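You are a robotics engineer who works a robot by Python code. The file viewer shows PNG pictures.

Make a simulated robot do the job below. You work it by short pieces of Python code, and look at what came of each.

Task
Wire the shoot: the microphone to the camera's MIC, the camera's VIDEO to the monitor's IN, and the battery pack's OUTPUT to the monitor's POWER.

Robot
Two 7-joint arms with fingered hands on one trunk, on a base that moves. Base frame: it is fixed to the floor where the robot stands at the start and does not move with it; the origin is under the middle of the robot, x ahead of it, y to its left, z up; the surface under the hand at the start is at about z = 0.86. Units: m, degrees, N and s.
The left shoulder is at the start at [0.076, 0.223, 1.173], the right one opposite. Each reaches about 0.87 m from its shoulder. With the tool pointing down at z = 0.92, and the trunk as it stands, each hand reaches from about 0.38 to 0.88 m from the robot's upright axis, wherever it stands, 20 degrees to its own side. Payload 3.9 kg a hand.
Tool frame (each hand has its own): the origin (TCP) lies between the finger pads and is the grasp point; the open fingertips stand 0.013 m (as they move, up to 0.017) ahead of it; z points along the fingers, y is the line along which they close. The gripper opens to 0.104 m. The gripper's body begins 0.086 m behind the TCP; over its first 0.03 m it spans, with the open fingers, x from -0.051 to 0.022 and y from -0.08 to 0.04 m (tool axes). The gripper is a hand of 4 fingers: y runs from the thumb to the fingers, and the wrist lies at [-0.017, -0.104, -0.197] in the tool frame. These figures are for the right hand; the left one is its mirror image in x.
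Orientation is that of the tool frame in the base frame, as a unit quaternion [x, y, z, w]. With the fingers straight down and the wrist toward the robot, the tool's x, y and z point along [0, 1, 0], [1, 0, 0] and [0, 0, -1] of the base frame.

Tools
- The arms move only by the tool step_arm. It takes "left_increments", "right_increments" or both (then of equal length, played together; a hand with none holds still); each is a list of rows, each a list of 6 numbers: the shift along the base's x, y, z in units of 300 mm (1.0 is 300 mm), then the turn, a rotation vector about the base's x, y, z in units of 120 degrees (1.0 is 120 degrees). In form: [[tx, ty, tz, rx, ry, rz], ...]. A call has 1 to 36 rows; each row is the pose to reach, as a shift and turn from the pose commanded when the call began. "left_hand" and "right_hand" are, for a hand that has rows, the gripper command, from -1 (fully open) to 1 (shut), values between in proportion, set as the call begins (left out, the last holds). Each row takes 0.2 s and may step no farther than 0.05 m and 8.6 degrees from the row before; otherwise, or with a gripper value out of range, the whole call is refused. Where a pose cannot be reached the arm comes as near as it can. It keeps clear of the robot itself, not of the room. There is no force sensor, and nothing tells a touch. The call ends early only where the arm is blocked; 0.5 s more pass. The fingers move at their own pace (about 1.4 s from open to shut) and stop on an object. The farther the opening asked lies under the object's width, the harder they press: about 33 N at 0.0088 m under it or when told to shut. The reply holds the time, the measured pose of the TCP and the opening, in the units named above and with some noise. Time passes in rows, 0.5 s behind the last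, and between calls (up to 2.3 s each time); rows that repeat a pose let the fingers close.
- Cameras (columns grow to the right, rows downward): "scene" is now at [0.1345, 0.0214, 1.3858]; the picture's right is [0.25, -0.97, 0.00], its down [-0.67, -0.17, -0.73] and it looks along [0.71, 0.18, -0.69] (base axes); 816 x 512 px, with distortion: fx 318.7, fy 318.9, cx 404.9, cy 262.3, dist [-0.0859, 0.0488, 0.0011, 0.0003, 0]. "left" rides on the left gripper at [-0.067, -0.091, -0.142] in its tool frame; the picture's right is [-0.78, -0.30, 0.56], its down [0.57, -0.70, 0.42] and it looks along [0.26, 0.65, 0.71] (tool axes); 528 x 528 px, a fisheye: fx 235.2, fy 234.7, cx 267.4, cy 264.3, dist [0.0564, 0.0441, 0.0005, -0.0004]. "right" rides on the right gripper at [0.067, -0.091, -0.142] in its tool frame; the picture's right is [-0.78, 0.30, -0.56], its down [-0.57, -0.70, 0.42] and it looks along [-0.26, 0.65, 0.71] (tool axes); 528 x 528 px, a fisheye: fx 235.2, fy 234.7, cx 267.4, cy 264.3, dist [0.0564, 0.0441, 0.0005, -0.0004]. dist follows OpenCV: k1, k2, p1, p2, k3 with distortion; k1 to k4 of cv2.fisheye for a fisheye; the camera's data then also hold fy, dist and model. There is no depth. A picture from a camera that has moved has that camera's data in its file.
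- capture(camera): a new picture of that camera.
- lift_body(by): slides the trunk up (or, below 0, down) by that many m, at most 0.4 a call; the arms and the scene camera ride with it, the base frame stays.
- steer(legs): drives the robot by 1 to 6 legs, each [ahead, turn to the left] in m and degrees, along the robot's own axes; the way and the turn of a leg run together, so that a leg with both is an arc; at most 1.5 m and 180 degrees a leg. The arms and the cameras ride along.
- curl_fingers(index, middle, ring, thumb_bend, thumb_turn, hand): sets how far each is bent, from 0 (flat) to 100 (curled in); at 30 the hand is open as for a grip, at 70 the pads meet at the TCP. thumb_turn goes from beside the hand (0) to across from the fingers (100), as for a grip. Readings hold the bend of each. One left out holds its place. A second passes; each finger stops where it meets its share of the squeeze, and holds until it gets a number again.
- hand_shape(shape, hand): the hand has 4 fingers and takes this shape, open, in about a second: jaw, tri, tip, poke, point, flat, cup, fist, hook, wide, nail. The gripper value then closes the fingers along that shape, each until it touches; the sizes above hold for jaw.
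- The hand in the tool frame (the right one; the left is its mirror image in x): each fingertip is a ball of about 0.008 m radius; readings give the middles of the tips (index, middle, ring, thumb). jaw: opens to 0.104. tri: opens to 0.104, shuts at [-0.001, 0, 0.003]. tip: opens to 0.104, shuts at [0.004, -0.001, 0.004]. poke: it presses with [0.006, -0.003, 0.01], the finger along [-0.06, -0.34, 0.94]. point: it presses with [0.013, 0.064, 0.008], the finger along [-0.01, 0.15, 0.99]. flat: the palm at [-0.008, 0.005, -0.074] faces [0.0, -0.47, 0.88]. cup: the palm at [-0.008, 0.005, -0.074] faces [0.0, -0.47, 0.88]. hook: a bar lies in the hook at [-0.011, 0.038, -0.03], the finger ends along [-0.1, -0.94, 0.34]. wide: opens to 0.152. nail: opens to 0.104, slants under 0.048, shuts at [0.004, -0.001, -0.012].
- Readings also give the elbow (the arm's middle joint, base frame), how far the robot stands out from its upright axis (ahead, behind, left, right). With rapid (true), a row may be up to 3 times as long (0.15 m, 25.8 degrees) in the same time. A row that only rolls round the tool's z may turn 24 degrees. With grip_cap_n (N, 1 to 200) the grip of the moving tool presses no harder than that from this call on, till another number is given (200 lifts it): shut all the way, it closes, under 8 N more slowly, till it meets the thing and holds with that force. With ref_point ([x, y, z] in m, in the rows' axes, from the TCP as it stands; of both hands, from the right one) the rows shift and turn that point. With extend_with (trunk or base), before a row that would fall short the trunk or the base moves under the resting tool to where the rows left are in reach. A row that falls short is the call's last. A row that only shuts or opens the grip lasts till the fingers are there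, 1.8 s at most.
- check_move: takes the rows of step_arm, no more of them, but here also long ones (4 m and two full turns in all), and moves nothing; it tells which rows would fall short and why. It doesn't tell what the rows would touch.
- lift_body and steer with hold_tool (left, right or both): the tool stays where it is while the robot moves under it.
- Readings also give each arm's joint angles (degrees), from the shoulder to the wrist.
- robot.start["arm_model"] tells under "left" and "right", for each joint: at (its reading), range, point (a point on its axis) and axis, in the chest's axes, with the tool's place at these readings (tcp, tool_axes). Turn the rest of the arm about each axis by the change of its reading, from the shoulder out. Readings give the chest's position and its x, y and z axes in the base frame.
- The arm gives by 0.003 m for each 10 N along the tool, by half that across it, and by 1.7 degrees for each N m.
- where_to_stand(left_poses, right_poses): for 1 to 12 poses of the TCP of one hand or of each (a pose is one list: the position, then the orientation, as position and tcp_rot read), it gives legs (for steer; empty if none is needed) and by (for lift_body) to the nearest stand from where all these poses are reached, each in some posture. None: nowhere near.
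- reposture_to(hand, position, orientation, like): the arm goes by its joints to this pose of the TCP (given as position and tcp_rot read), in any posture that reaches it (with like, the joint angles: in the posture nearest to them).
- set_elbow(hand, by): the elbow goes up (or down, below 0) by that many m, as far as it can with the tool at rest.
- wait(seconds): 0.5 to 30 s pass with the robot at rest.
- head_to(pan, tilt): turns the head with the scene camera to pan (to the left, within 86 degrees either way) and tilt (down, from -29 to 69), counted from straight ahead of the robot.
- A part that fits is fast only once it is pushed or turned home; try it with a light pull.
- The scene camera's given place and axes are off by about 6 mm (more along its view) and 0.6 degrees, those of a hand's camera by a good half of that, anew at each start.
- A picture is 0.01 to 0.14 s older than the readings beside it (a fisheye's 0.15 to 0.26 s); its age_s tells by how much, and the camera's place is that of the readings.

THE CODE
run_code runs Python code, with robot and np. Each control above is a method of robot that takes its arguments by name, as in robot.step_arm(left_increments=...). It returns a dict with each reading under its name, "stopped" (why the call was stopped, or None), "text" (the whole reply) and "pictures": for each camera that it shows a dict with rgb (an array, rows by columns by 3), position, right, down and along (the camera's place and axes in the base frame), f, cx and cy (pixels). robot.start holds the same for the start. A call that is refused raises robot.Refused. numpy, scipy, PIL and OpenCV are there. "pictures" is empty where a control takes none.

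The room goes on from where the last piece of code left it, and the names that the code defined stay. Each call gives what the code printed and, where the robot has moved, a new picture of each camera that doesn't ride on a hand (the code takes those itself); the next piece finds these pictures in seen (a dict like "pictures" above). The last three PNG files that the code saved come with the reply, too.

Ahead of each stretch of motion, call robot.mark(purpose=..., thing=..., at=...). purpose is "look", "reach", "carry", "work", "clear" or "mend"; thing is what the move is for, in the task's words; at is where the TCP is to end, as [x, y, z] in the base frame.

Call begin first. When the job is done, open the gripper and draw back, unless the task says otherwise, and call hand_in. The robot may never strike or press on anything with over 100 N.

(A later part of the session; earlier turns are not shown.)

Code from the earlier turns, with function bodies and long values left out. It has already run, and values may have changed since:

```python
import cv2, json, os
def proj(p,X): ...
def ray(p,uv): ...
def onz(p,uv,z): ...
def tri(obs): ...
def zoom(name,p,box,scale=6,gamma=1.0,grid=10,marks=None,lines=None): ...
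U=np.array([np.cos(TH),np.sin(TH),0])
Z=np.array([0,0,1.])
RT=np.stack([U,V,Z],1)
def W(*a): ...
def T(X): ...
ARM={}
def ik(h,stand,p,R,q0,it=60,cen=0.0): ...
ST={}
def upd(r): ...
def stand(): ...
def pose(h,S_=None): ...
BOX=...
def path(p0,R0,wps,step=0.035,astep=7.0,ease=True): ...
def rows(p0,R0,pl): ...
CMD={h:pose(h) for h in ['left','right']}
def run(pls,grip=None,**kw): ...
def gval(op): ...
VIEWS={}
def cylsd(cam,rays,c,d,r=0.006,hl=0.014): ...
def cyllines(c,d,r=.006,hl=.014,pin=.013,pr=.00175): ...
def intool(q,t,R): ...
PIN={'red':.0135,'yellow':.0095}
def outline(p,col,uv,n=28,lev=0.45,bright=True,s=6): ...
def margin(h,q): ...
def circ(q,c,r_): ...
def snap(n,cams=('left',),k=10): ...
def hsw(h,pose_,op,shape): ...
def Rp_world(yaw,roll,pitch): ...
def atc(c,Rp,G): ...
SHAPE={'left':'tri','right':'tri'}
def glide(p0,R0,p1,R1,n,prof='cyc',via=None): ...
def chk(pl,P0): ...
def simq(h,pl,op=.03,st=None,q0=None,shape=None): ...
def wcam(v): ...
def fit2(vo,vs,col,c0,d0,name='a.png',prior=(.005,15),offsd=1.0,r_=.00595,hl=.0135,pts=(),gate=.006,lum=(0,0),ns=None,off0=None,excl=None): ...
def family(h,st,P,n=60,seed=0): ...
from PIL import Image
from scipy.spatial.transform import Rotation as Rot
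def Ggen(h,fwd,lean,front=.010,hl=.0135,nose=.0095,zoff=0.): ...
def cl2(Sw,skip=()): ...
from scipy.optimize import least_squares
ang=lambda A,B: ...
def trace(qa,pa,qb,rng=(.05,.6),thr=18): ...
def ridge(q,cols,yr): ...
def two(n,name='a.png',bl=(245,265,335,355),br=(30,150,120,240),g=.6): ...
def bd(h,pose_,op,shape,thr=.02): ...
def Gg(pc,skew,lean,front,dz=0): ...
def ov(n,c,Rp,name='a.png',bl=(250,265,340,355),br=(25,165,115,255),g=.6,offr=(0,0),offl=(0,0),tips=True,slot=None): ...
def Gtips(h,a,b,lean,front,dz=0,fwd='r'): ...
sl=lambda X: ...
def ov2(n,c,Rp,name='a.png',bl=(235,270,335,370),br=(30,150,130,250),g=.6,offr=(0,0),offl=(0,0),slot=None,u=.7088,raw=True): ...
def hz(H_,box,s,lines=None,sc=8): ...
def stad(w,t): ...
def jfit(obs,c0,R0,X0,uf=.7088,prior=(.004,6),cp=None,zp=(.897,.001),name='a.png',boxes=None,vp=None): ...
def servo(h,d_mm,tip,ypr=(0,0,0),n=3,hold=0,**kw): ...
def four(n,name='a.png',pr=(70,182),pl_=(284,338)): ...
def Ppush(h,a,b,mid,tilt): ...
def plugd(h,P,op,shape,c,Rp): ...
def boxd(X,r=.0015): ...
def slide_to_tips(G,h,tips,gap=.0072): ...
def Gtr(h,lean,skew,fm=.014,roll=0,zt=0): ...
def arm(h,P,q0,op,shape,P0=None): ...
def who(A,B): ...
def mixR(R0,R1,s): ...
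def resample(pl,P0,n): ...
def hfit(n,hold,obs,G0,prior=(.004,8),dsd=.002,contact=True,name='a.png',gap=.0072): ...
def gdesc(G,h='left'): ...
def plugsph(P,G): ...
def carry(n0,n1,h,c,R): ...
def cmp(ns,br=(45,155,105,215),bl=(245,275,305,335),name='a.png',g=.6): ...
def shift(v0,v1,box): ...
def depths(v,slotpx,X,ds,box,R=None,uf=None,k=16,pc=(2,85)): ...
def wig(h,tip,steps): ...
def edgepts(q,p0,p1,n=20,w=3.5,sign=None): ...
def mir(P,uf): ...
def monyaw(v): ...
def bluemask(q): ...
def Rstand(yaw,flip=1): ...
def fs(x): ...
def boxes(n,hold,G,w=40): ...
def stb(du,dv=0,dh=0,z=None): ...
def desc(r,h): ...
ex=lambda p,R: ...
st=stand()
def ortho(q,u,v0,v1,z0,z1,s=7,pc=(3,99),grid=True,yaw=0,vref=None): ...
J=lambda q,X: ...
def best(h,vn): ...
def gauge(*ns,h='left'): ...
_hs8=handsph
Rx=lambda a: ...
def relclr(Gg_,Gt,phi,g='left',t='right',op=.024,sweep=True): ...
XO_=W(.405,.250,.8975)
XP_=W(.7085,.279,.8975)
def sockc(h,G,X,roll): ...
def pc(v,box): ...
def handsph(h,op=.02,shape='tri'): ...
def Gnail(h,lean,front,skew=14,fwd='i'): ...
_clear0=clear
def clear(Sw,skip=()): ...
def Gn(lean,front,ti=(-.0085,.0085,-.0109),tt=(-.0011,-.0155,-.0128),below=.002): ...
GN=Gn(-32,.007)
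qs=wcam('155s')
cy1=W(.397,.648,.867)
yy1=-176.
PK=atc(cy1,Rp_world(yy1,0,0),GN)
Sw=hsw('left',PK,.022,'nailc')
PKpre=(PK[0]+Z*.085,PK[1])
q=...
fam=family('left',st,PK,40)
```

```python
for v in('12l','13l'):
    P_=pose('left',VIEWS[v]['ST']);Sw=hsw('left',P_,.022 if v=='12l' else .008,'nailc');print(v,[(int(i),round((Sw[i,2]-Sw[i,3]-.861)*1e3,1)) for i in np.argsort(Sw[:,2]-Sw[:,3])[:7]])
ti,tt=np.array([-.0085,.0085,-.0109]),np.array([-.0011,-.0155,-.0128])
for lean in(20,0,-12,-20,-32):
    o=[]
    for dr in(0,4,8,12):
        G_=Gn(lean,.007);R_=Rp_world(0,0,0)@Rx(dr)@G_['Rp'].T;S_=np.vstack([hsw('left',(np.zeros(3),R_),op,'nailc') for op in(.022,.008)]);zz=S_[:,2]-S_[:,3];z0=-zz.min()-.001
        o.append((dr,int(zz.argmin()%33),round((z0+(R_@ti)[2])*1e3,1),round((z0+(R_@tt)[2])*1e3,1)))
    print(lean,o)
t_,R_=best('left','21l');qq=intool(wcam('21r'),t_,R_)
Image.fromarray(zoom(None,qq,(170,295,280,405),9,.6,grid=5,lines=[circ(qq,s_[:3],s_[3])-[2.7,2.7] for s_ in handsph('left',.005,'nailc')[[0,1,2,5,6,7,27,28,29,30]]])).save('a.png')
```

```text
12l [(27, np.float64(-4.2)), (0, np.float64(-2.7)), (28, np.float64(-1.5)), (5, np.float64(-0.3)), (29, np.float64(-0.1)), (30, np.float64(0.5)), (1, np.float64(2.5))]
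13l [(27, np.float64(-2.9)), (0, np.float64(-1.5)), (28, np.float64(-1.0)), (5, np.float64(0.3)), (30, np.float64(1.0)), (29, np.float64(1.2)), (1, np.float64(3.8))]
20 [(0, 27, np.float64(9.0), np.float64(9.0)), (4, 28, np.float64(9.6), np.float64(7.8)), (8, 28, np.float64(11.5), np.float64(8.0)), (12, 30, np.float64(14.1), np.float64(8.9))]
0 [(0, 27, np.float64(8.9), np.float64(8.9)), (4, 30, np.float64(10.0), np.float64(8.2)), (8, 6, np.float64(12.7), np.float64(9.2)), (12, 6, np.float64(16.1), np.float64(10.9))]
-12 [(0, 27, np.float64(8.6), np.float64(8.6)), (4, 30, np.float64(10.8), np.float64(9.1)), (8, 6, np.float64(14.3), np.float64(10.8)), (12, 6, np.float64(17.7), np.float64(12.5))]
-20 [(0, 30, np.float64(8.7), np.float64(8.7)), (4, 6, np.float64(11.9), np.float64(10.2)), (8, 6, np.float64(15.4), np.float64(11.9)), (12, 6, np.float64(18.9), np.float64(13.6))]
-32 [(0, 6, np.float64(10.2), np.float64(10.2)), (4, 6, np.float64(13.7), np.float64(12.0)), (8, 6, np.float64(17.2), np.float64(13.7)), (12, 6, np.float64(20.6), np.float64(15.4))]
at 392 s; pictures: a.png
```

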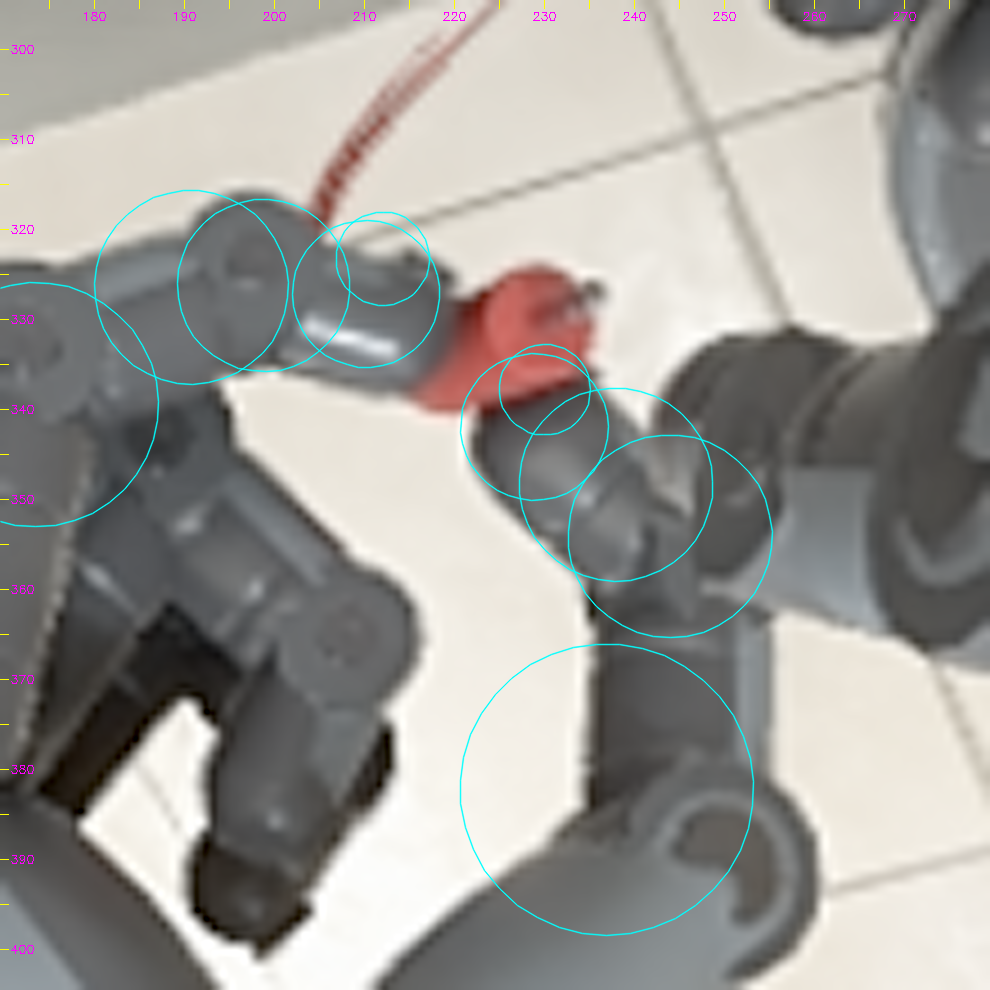

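```python
def pickpose(cy,yaw,lean=-20,fg=.0065,dr=-2,dsk=5,zt=.8687):
    G_=Gn(lean,fg);Rp=Rp_world(yaw,0,0);R_=Rot.from_euler('z',-dsk,degrees=True).as_matrix()@Rp@Rx(dr)@G_['Rp'].T
    mid=(ti+tt)/2;X=cy+Rp[:,0]*(.0135-fg);X[2]=zt;return X-R_@mid,R_
PK=pickpose(cy1,yy1);print('pick',T(PK[0]),(RT.T@PK[1]).round(2),'tips',T(PK[0]+np.array([ti,tt])@PK[1].T).round(4))
Sw=hsw('left',PK,.020,'nailc');print([(int(i),round((Sw[i,2]-Sw[i,3]-.861)*1e3,1),T(Sw[i,:3]).round(3).tolist()) for i in np.argsort(Sw[:,2]-Sw[:,3])[:9]])
q=np.array(ST['left_joint angles']);PKpre=(PK[0]+Z*.085,PK[1])
for P_ in path(*CMD['left'],[(CMD['left'][0]-CMD['left'][1][:,2]*.05,CMD['left'][1]),PKpre,PK]):
    q,e,pts=ik('left',st,*P_,q);print(T(P_[0]).round(3),q.round(),round(e,4),round(margin('left',q)),T(pts[3]).round(2))
qK=q
fam=family('left',st,PK,60);print(np.round(sorted([f for f in fam if f[5]<0],key=lambda q:-margin('left',q))[:10]))
```

```text
pick [0.39924292 0.64484893 0.85956187] [[ 0.91  0.24  0.34]
 [ 0.27 -0.96 -0.05]
 [ 0.32  0.14 -0.94]] tips [[0.3898 0.6349 0.8683]
 [0.3902 0.6601 0.8691]]
[(27, np.float64(-1.3), [0.393, 0.629, 0.865]), (30, np.float64(-1.1), [0.386, 0.673, 0.87]), (28, np.float64(-0.5), [0.392, 0.662, 0.865]), (6, np.float64(-0.3), [0.382, 0.684, 0.872]), (0, np.float64(0.1), [0.392, 0.629, 0.869]), (5, np.float64(0.6), [0.39, 0.663, 0.87]), (29, np.float64(4.2), [0.392, 0.619, 0.874]), (1, np.float64(7.6), [0.391, 0.612, 0.879]), (7, np.float64(21.9), [0.373, 0.689, 0.898])]
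[0.404 0.403 0.917] [ 50.  70. -78. 122.  98. -31. -61.] 0.0 22 [0.22 0.78 1.26]
[0.398 0.409 0.949] [ 52.  75. -76. 127. 101. -32. -60.] 0.0 17 [0.21 0.79 1.28]
[0.396 0.44  0.949] [ 49.  81. -76. 130.  99. -28. -58.] 0.0 14 [0.18 0.8  1.3 ]
[0.396 0.474 0.949] [ 47.  86. -75. 131. 104. -25. -63.] 0.0 13 [0.16 0.81 1.31]
[0.396 0.507 0.948] [ 44.  91. -73. 130. 112. -24. -71.] 0.0 14 [0.14 0.82 1.32]
[0.397 0.541 0.948] [ 41.  95. -70. 129. 121. -24. -80.] 0.0 15 [0.12 0.82 1.34]
[0.397 0.574 0.947] [ 37.  99. -67. 126. 131. -24. -90.] 0.0 18 [0.11 0.83 1.35]
[0.398 0.608 0.947] [ 29. 101. -59. 123. 139. -25. -98.] 0.0 21 [0.09 0.83 1.35]
[0.399 0.64  0.945] [  16.  103.  -47.  120.  147.  -25. -105.] 0.0 17 [0.08 0.83 1.36]
[0.399 0.645 0.923] [  14.  100.  -48.  118.  147.  -22. -106.] 0.0 17 [0.08 0.83 1.34]
[0.399 0.645 0.89 ] [  17.   95.  -54.  114.  145.  -21. -109.] 0.0001 19 [0.09 0.83 1.32]
[0.399 0.645 0.87 ] [  17.   92.  -55.  111.  145.  -21. -111.] 0.0 19 [0.1  0.83 1.3 ]
[0.399 0.645 0.86 ] [  17.   90.  -56.  110.  145.  -21. -112.] 0.0 19 [0.1  0.83 1.29]
[[   0.   86.  -37.  111.  127.  -24.  -99.]
 [  -3.   84.  -34.  112.  124.  -25.  -97.]
 [ -19.   33.    7.  112.   76.  -68.  -87.]
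 [ -20.   43.    2.  112.   82.  -59.  -85.]
 [ -20.   43.    2.  112.   82.  -59.  -85.]
 [ -20.   50.   -1.  112.   86.  -54.  -84.]
 [ -12.   11.   20.  111.   60.  -87.  -94.]
 [  11.   89.  -49.  110.  139.  -21. -107.]
 [ -10.    6.   23.  111.   56.  -92.  -97.]
 [  -2.   -6.   33.  110.   45. -101. -104.]]
at 392 s; pictures: none, as the robot has not moved
```

```python
import inspect
print(PIN);print(BOX)
snap('164',('scene','left','right'))
zoom('a.png',VIEWS['164s'],(0,0,816,512),2,.8)
```

```text
{'red': 0.0135, 'yellow': 0.0095}
{'cam': [0.431, 0.585, 0.343, 0.559, 0.861, 0.933], 'cambody': [0.464, 0.548, 0.403, 0.507, 0.948, 1.047], 'camhandle': [0.496, 0.514, 0.413, 0.497, 1.04, 1.078], 'lens': [0.466, 0.546, 0.315, 0.41, 0.957, 1.036], 'bat': [0.405, 0.56, 0.128, 0.284, 0.861, 0.968], 'bathandle': [0.474, 0.491, 0.155, 0.26, 0.967, 1.004], 'mon': [0.711, 0.865, 0.237, 0.44, 0.861, 0.933], 'screen': [0.7775, 0.7985, 0.226, 0.449, 0.955, 1.1], 'mic': [0.744, 0.868, 0.51, 0.633, 0.861, 0.933], 'mictop': [0.77, 0.87, 0.49, 0.62, 1.0, 1.08], 'table': [0.348, 0.96, -1.2, 1.5, 0.831, 0.861], 'rail': [0.922, 0.96, -0.36, 0.68, 0.87, 0.92], 'wall': [0.96, 1.1, -1.5, 1.5, 0, 2], 'crate': [0.62, 0.8, 0.865, 1.05, 0.87, 1.03]}
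at 392 s; pictures: a.png
```

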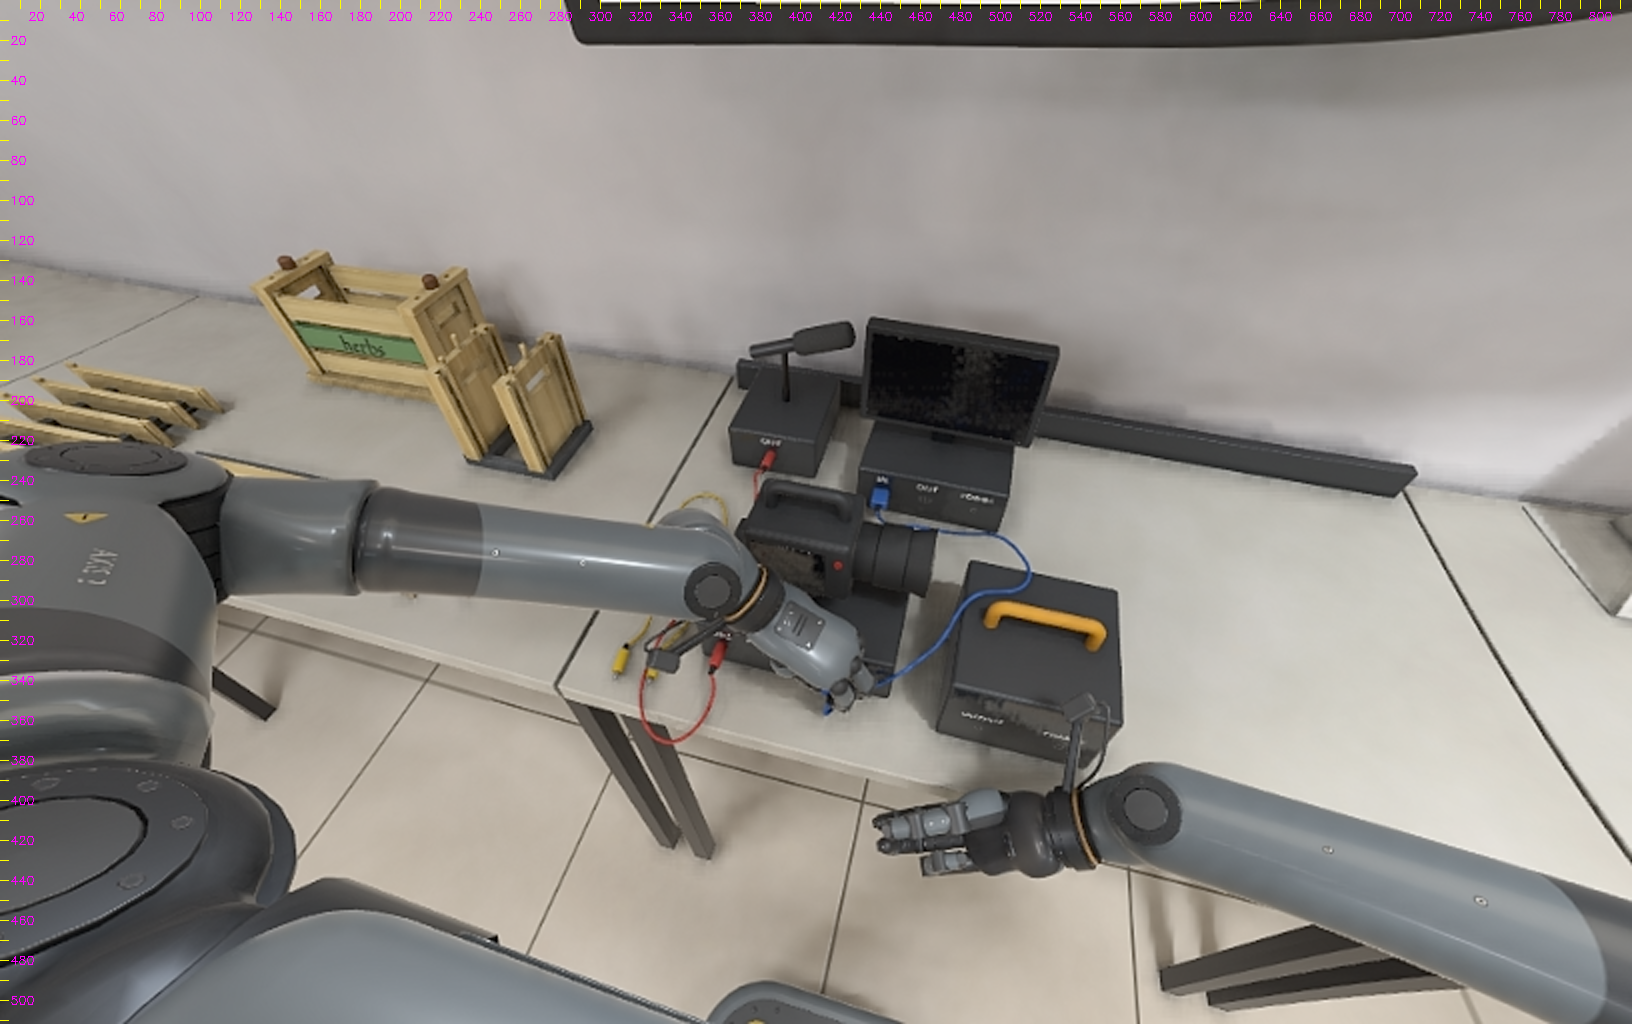

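```python
print(T(PK[0]),PK[1].round(3),T(PKpre[0]),cy1,T(cy1),yy1,T(XO_) if 'XO_' in globals() else None,T(XP_))
print({k:v for k,v in ST.items()})
```

```text
[0.39924292 0.64484893 0.85956187] [[ 0.948 -0.01   0.318]
 [ 0.034 -0.991 -0.131]
 [ 0.316  0.135 -0.939]] [0.39924292 0.64484893 0.94456187] [0.54475461 0.52986359 0.867     ] [0.397 0.648 0.867] -176.0 [0.405  0.25   0.8975] [0.7085 0.279  0.8975]
{'stopped': None, 'time_s': 392.5, 'left_position': [0.4927, 0.2889, 0.901], 'left_tcp_rot': [0.967, -0.226, 0.087, 0.081], 'left_opening': 0.0073, 'left_shape': 'tri', 'left_bend': [68.0, 64.0, 100.0, 65.0, 100.0], 'left_fingertips': [[-0.0077, 0.0097, 0.0042], [0.0111, 0.0148, 0.005], [0.0296, -0.0046, -0.0644], [0.0024, -0.0161, 0.0034]], 'left_joint angles': [49.2, 68.1, -78.4, 119.4, 98.5, -30.0, -63.3], 'left_elbow': [0.4022, 0.6973, 1.2517], 'right_position': [0.3498, 0.2352, 0.9127], 'right_tcp_rot': [-0.687, -0.115, -0.035, 0.717], 'right_opening': 0.024, 'right_shape': 'tri', 'right_bend': [60.0, 60.0, 95.0, 61.0, 100.0], 'right_fingertips': [[0.009, 0.0205, 0.0042], [-0.0111, 0.021, 0.0033], [-0.0304, -0.0079, -0.054], [0.0002, -0.0224, 0.0034]], 'right_joint angles': [39.3, 65.4, -82.7, 122.5, 111.6, -26.7, 89.0], 'right_elbow': [0.1479, -0.1821, 1.211], 'trunk travel left (down, up)': [-0.76, 0.18], 'robot x, y, heading': [0.0471, 0.3211, -14.9], 'stands out': [0.488, 0.235, 0.527, 0.527], 'chest position': [0.0492, 0.3182, 1.3071], 'chest axes': [[0.9668, -0.2556, -0.0001], [0.2556, 0.9668, 0.0], [0.0001, 0.0, 1.0]], 'head pan, tilt': [16.0, 48.1], "left joints allow a turn about the tool's z of": [230.0, -10.0], "right joints allow a turn about the tool's z of": [130.0, -190.0], 'taken': ''}
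at 392 s; pictures: none, as the robot has not moved
```

```python
a_=zoom(None,VIEWS['155s'],(280,220,400,380),7,.8,grid=10);b_=zoom(None,VIEWS['164s'],(280,220,400,380),7,.8,grid=10)
Image.fromarray(np.hstack([a_,b_])).save('a.png')
zoom('b.png',VIEWS['164l'],(0,0,528,528),2,.7);zoom('c.png',VIEWS['164r'],(0,0,528,528),2,.7)
```

```text
at 392 s; pictures: a.png, b.png, c.png
```

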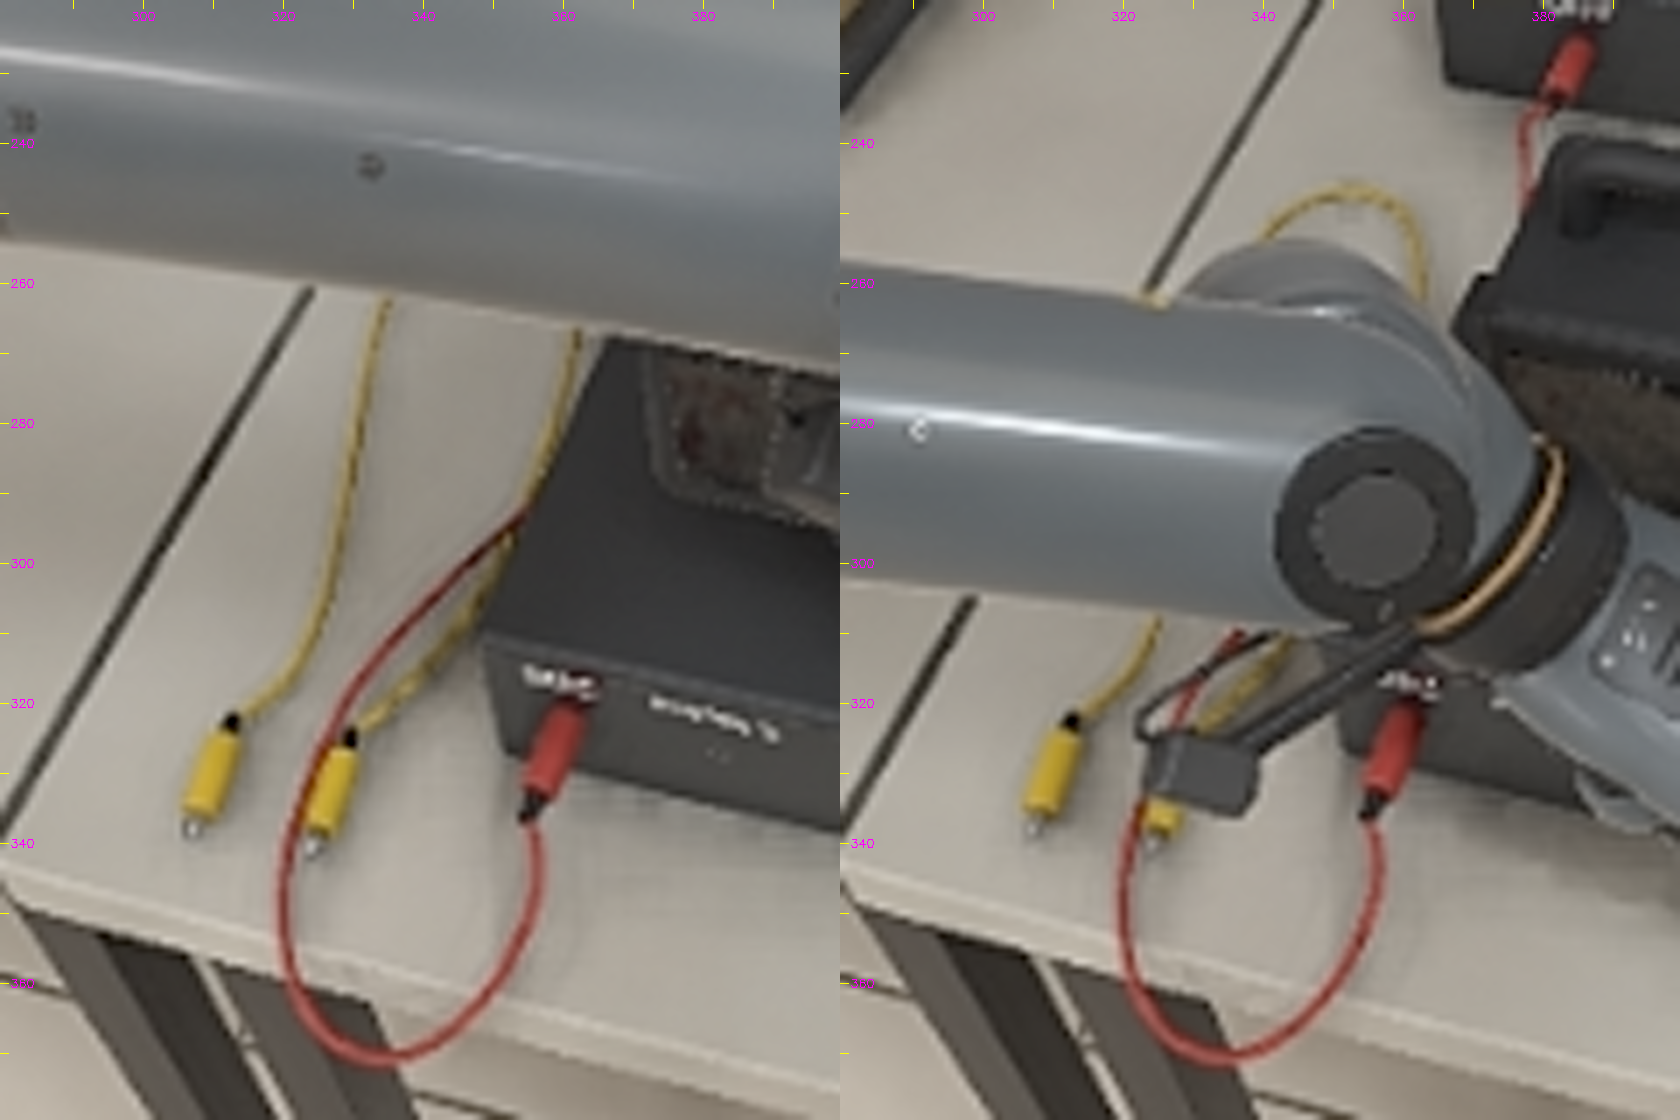

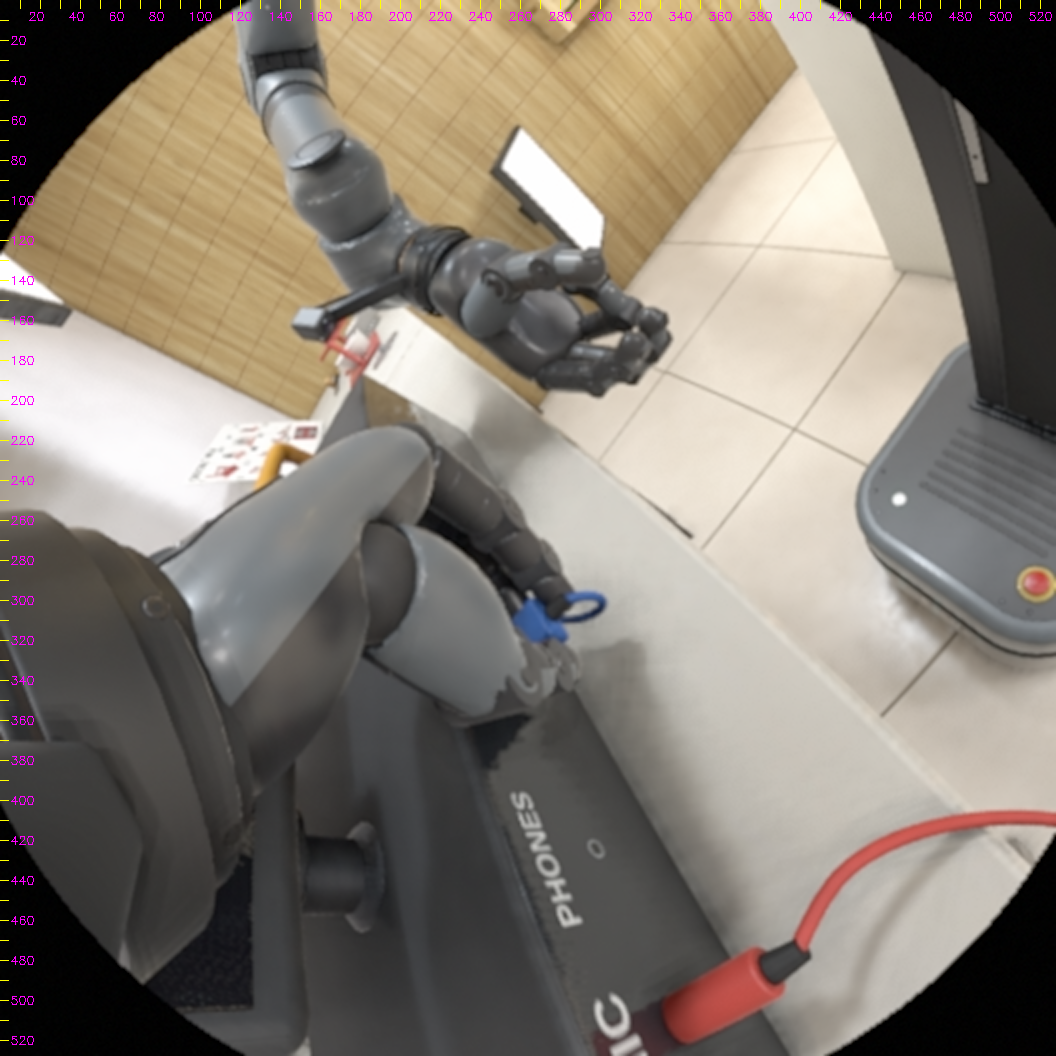

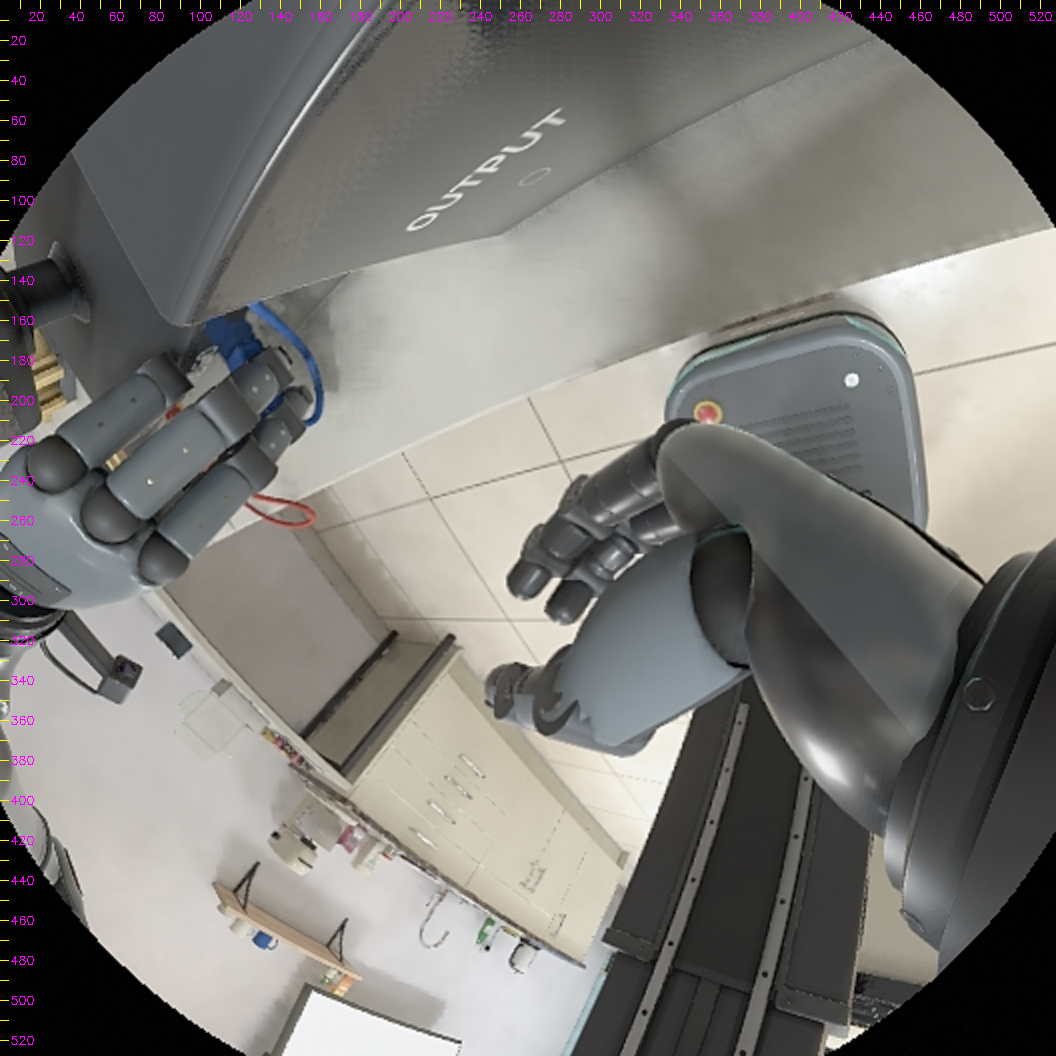

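```python
st=stand()
p0,R0=CMD['left'];print(T(p0),T(R0[:,2]),T(R0[:,1]),T(R0[:,0]))
p0b=p0-.0015*U
ret=(p0b-.05*R0[:,2]-.004*U,R0)
print('ret',T(ret[0]))
for op,sh in[(.036,'trik'),(.104,'nail')]:
    print(op,{k:(round(v[0],3),v[1]) for k,v in cl2(hsw('left',ret,op,sh)).items() if v[0]<.04})
mid=(W(.385,.55,1.0),mixR(R0,PKpre[1],.55)) if 'mixR' in globals() else None
print(ang(R0,PKpre[1]),T(Rot.from_matrix(PKpre[1]@R0.T).as_rotvec(degrees=True)))
print(T(PKpre[1][:,2]),T(PKpre[1][:,1]),T(PKpre[1][:,0]))
print(ARM['left']['rng'])
```

```text
[0.4064086  0.40230938 0.90032164] [ 0.17133251 -0.15359899 -0.97316624] [-0.2175027  -0.96929743  0.11469553] [ 0.96090465 -0.19201521  0.19948035]
ret [0.39234197 0.40998933 0.94897996]
0.036 {'cam': (np.float64(0.026), 5), 'cambody': (np.float64(0.031), 23)}
0.104 {'cam': (np.float64(0.024), 6), 'cambody': (np.float64(0.031), 23)}
28.154153413775788 [-1.12385434 -7.03728687 27.23728877]
[ 0.34024862 -0.04863489 -0.93907695] [ 0.2354596  -0.96244029  0.13515716] [0.91037885 0.26710172 0.31601743]
[[ -66.  170.]
 [ -23.  147.]
 [-147.  147.]
 [   2.  144.]
 [-164.  164.]
 [-115.  115.]
 [-172.  172.]]
at 392 s; pictures: none, as the robot has not moved
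```

```python
pl=path(p0b,R0,[ret,(W(.385,.50,.985),mixR(R0,PKpre[1],.45)),(W(.395,.61,.975),mixR(R0,PKpre[1],.92)),PKpre],step=.032)
pl=[(p0b,R0)]*3+pl
print(chk(pl,CMD['left']));S_,q_=simq('left',pl[4:],op=.036,shape='trik')
print({k:(round(v[0],3),v[1]) for k,v in cl2(hsw('left',PKpre,.104,'nail')).items() if v[0]<.05})
print([T(p).round(3).tolist() for p,R in pl])
```

```text
(np.float64(0.03), np.float64(3.7))
left 11 rows err 0.0001 margin 7 q [  28.  105.  -61.  120.  153.  -23. -109.] elbow [0.08 0.82 1.37] {'cam': (0.024, 0, 5)}
{'cam': (np.float64(0.039), 1)}
[[0.405, 0.402, 0.9], [0.405, 0.402, 0.9], [0.405, 0.402, 0.9], [0.401, 0.402, 0.915], [0.393, 0.407, 0.943], [0.39, 0.427, 0.964], [0.387, 0.454, 0.976], [0.386, 0.483, 0.984], [0.385, 0.512, 0.985], [0.387, 0.542, 0.984], [0.39, 0.572, 0.981], [0.394, 0.601, 0.977], [0.397, 0.627, 0.965], [0.398, 0.639, 0.951], [0.399, 0.645, 0.945]]
at 392 s; pictures: none, as the robot has not moved
```

```python
r=robot.check_move(left_increments=rows(*CMD['left'],pl+[PK]));print(r['text'])
```

```text
every row is in reach
left fingertips at the last pose, as now bent (base frame): [[0.538, 0.516, 0.855], [0.556, 0.513, 0.86], [0.552, 0.541, 0.928], [0.547, 0.542, 0.855]]
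at 392 s; pictures: scene
```

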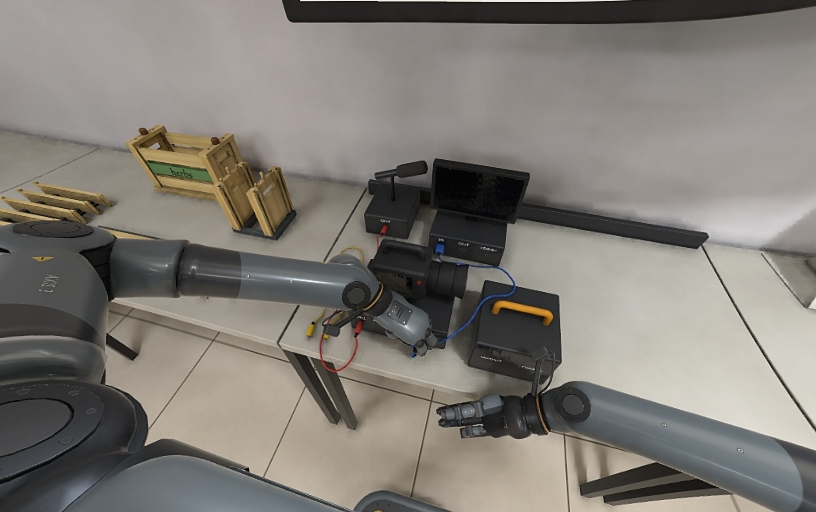

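```python
robot.mark(purpose='clear',thing="the lead at the camera's VIDEO",at=ret[0].round(4).tolist())
run({'left':[(p0b,R0)]*3+glide(p0b,R0,ret[0],R0,4,'trap')},{'left':gval(.036)})
snap('165',('scene','left','right'),6)
a_=zoom(None,VIEWS['165r'],(40,110,200,270),5,.7,grid=10);b_=zoom(None,VIEWS['165l'],(200,230,360,390),5,.7,grid=10)
Image.fromarray(np.hstack([a_,b_])).save('a.png')
```

```text
left t 394.3 uvz [0.3923 0.4109 0.9484] err mm [-0.1  0.9 -0.6] rot err [-0.22 -0.27 -0.03] open 0.0358 q [52.7, 75.9, -77.2, 128.0, 101.0, -31.2, -60.1] elbow [0.2  0.79 1.28] chest z 1.3058
["left joints allow a turn about the tool's z of: [220.0, -10.0]"]
at 394 s; pictures: scene, a.png
```

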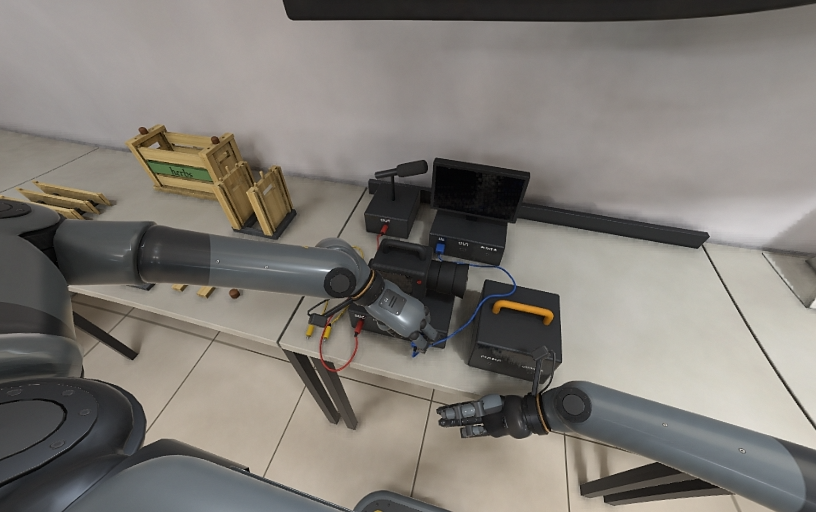

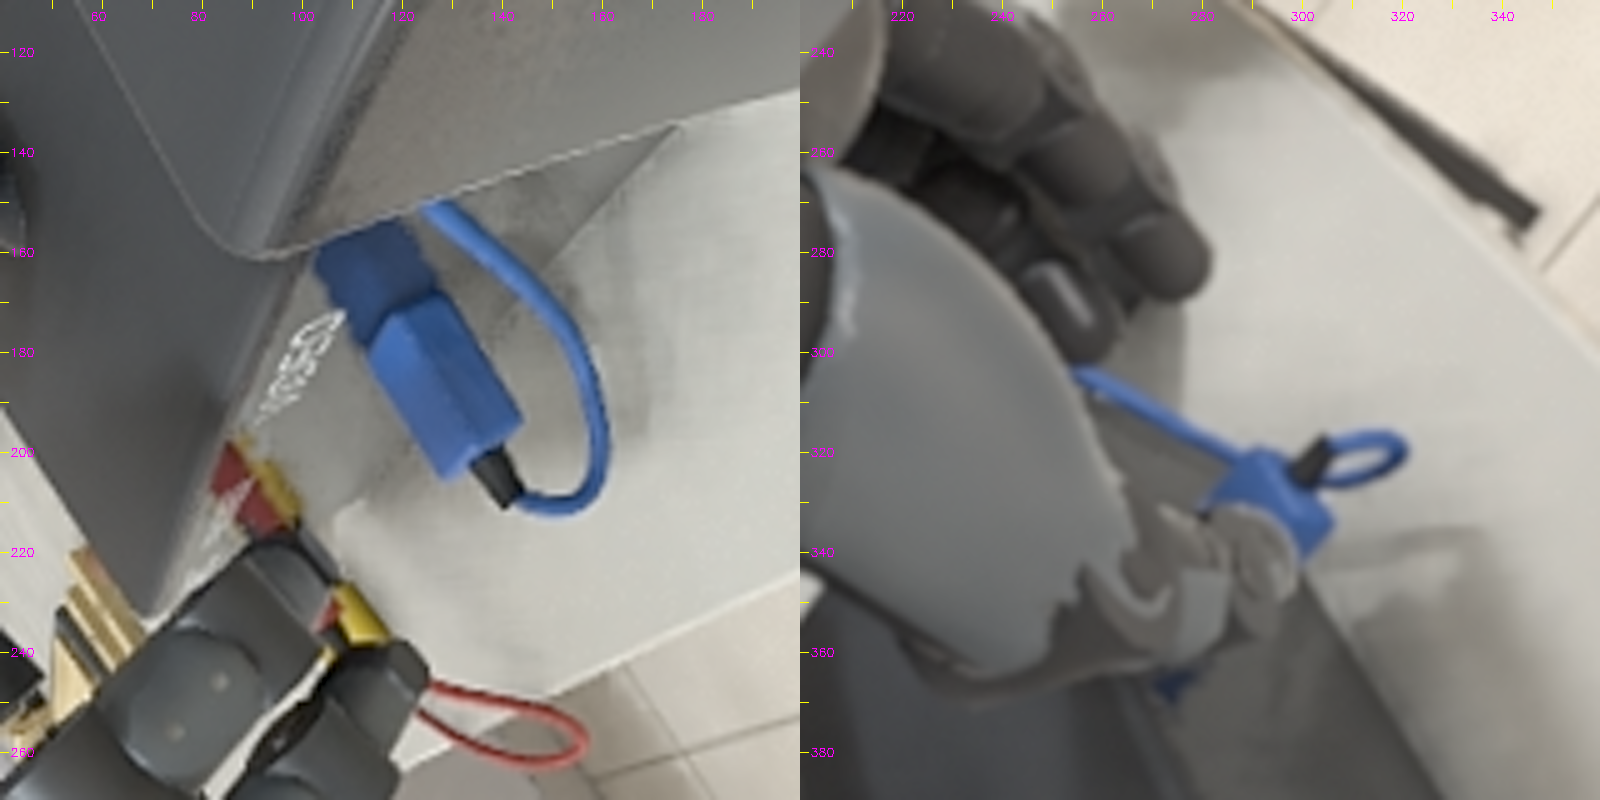

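```python
robot.mark(purpose='reach',thing="the power lead's plug",at=PK[0].round(4).tolist())
pl=path(*CMD['left'],[(W(.385,.50,.985),mixR(R0,PKpre[1],.45)),(W(.395,.61,.975),mixR(R0,PKpre[1],.92)),PKpre],step=.035)
run({'left':pl})
r=upd(robot.hand_shape(shape='nail',hand='left'));SHAPE['left']='nail';print(ST['left_fingertips'],ST['left_opening'],ST['time_s'])
snap('166',('scene','left','right'),10)
zoom('a.png',VIEWS['166l'],(0,0,528,528),2,.7)
zoom('b.png',VIEWS['166s'],(260,220,420,380),6,.8,grid=10)
```

```text
left t 396.8 uvz [0.3974 0.643  0.9461] err mm [-1.8 -1.9  1.5] rot err [0.18 0.04 0.01] open 0.0358 q [35.0, 105.3, -68.2, 120.5, 154.2, -22.2, -110.0] elbow [0.08 0.82 1.37] chest z 1.3059
["left joints allow a turn about the tool's z of: [210.0, -10.0]"]
[[-0.0122, 0.0576, 0.0033], [0.0108, -0.0036, -0.0418], [0.0303, -0.0067, -0.054], [-0.0001, -0.0593, 0.0022]] 0.092 397.7
at 398 s; pictures: scene, a.png, b.png
```

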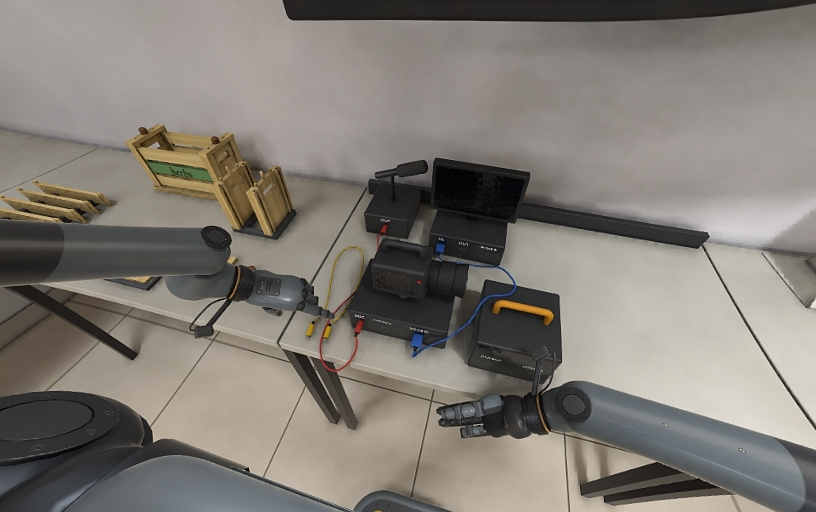

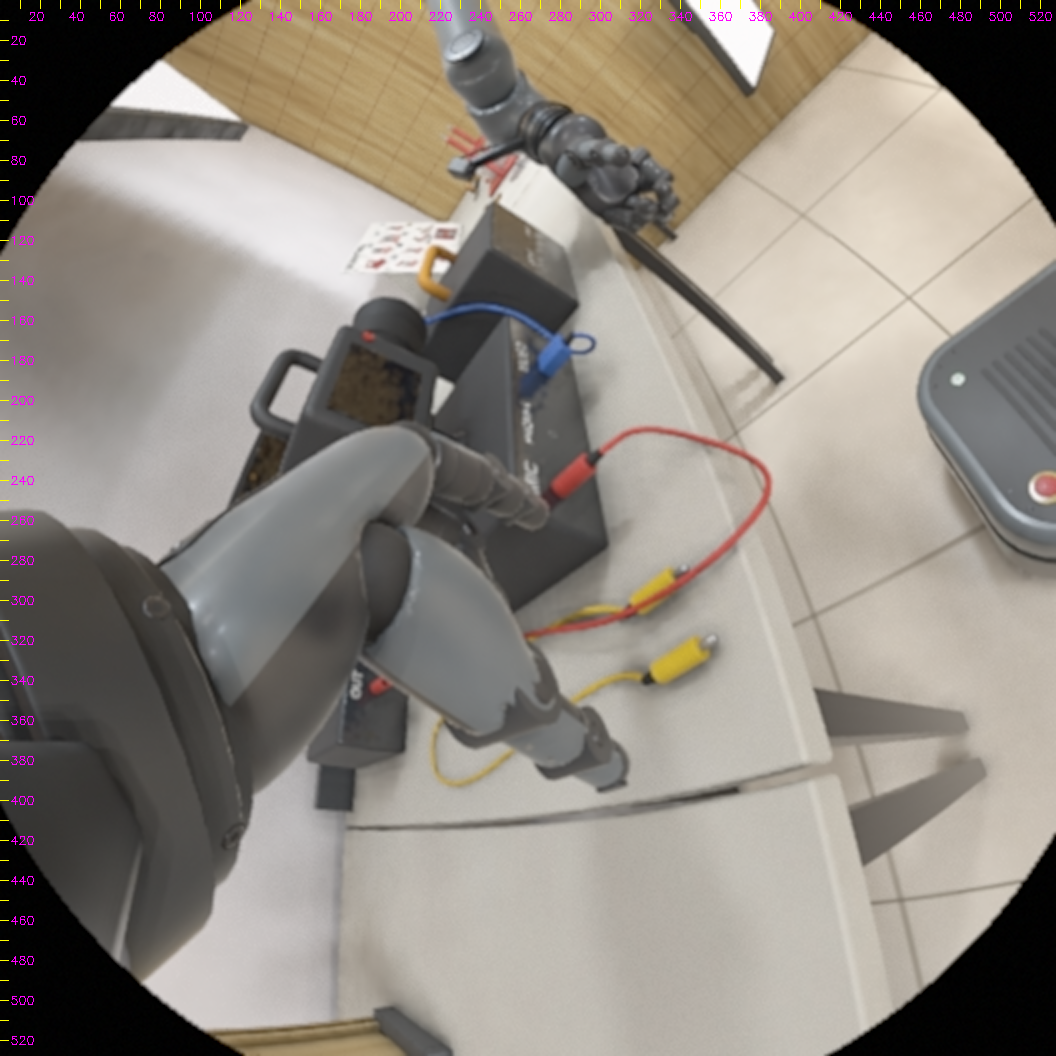

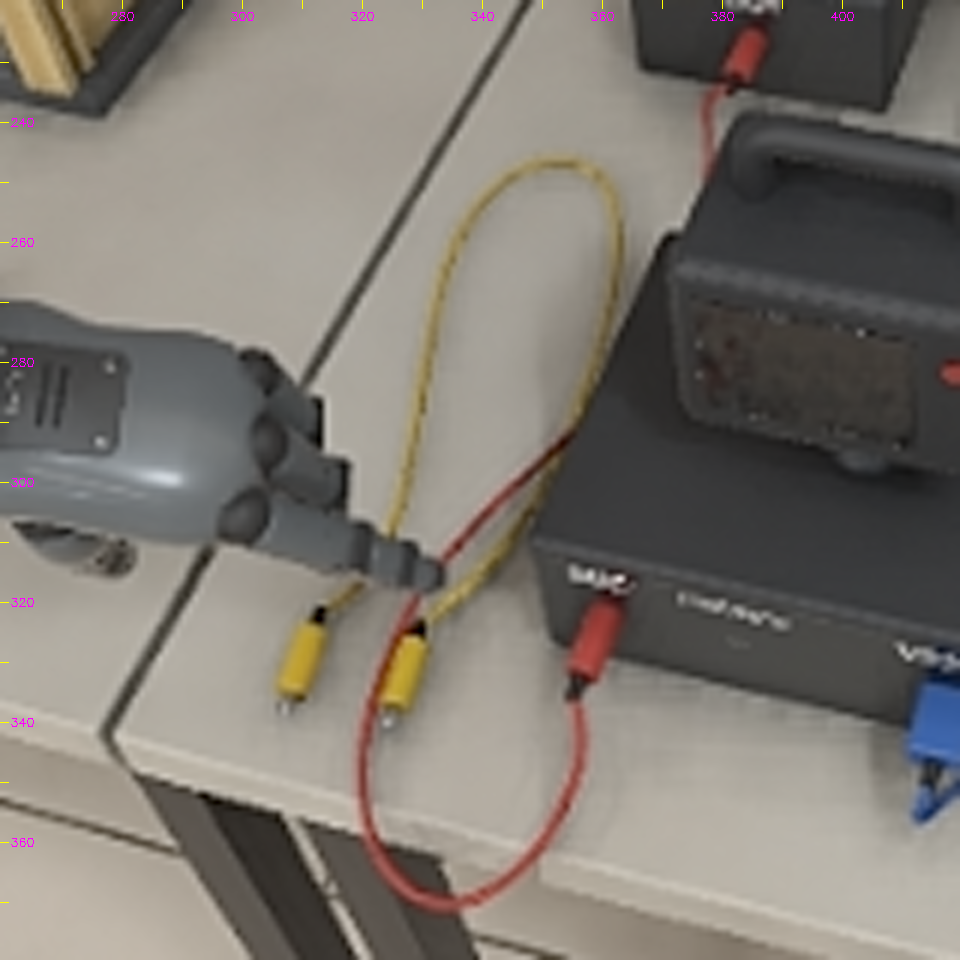

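```python
def fitflat(q,col,c0,yaw0,z=.867,name=None,excl=None,gate=.006):
    px=q['f']/np.linalg.norm(c0-q['position'])
    P,nr,lm=outline(q,col,proj(q,c0)[0],n=int(.02*px)+4)
    D=lambda y:Rp_world(y,0,0)[:,0]
    k=np.abs(cylsd(q['position'],ray(q,P),c0,D(yaw0)))<gate
    if excl: k&=~excl(P)
    P=P[k];t0=T(c0)
    f=lambda x:cylsd(q['position'],ray(q,P),W(x[0],x[1],z),D(x[2]),.00595,.0135)*px/.2
    x=np.r_[t0[0],t0[1],yaw0]
    for fs in(10,3,1): x=least_squares(f,x,loss='cauchy',f_scale=fs,x_scale=[1e-3,1e-3,1]).x
    c=W(x[0],x[1],z);u,v=proj(q,c)[0].astype(int);n=int(.03*px)+4;s=700//(2*n);bx=(u-n,v-n,u+n,v+n)
    img=zoom(None,q,bx,s,.65,lines=[proj(q,l) for l in cyllines(c,D(x[2]),hl=.0135,pin=PIN[col])])
    for a_ in P: cv2.circle(img,(int((a_[0]-bx[0]+.5)*s),int((a_[1]-bx[1]+.5)*s)),1,(0,255,0),-1)
    if name: Image.fromarray(img).save(name)
    print(x.round(4),'rms',np.median(np.abs(f(x))).round(2));return c,x[2]
c1,y1=fitflat(wcam('166l'),'yellow',cy1,yy1,name='a.png')
c1s,y1s=fitflat(wcam('166s'),'yellow',cy1,yy1,name='b.png')
```

```text
[   0.3962    0.6493 -173.8959] rms 1.2
[   0.3949    0.6483 -172.2351] rms 0.65
at 398 s; pictures: a.png, b.png
```

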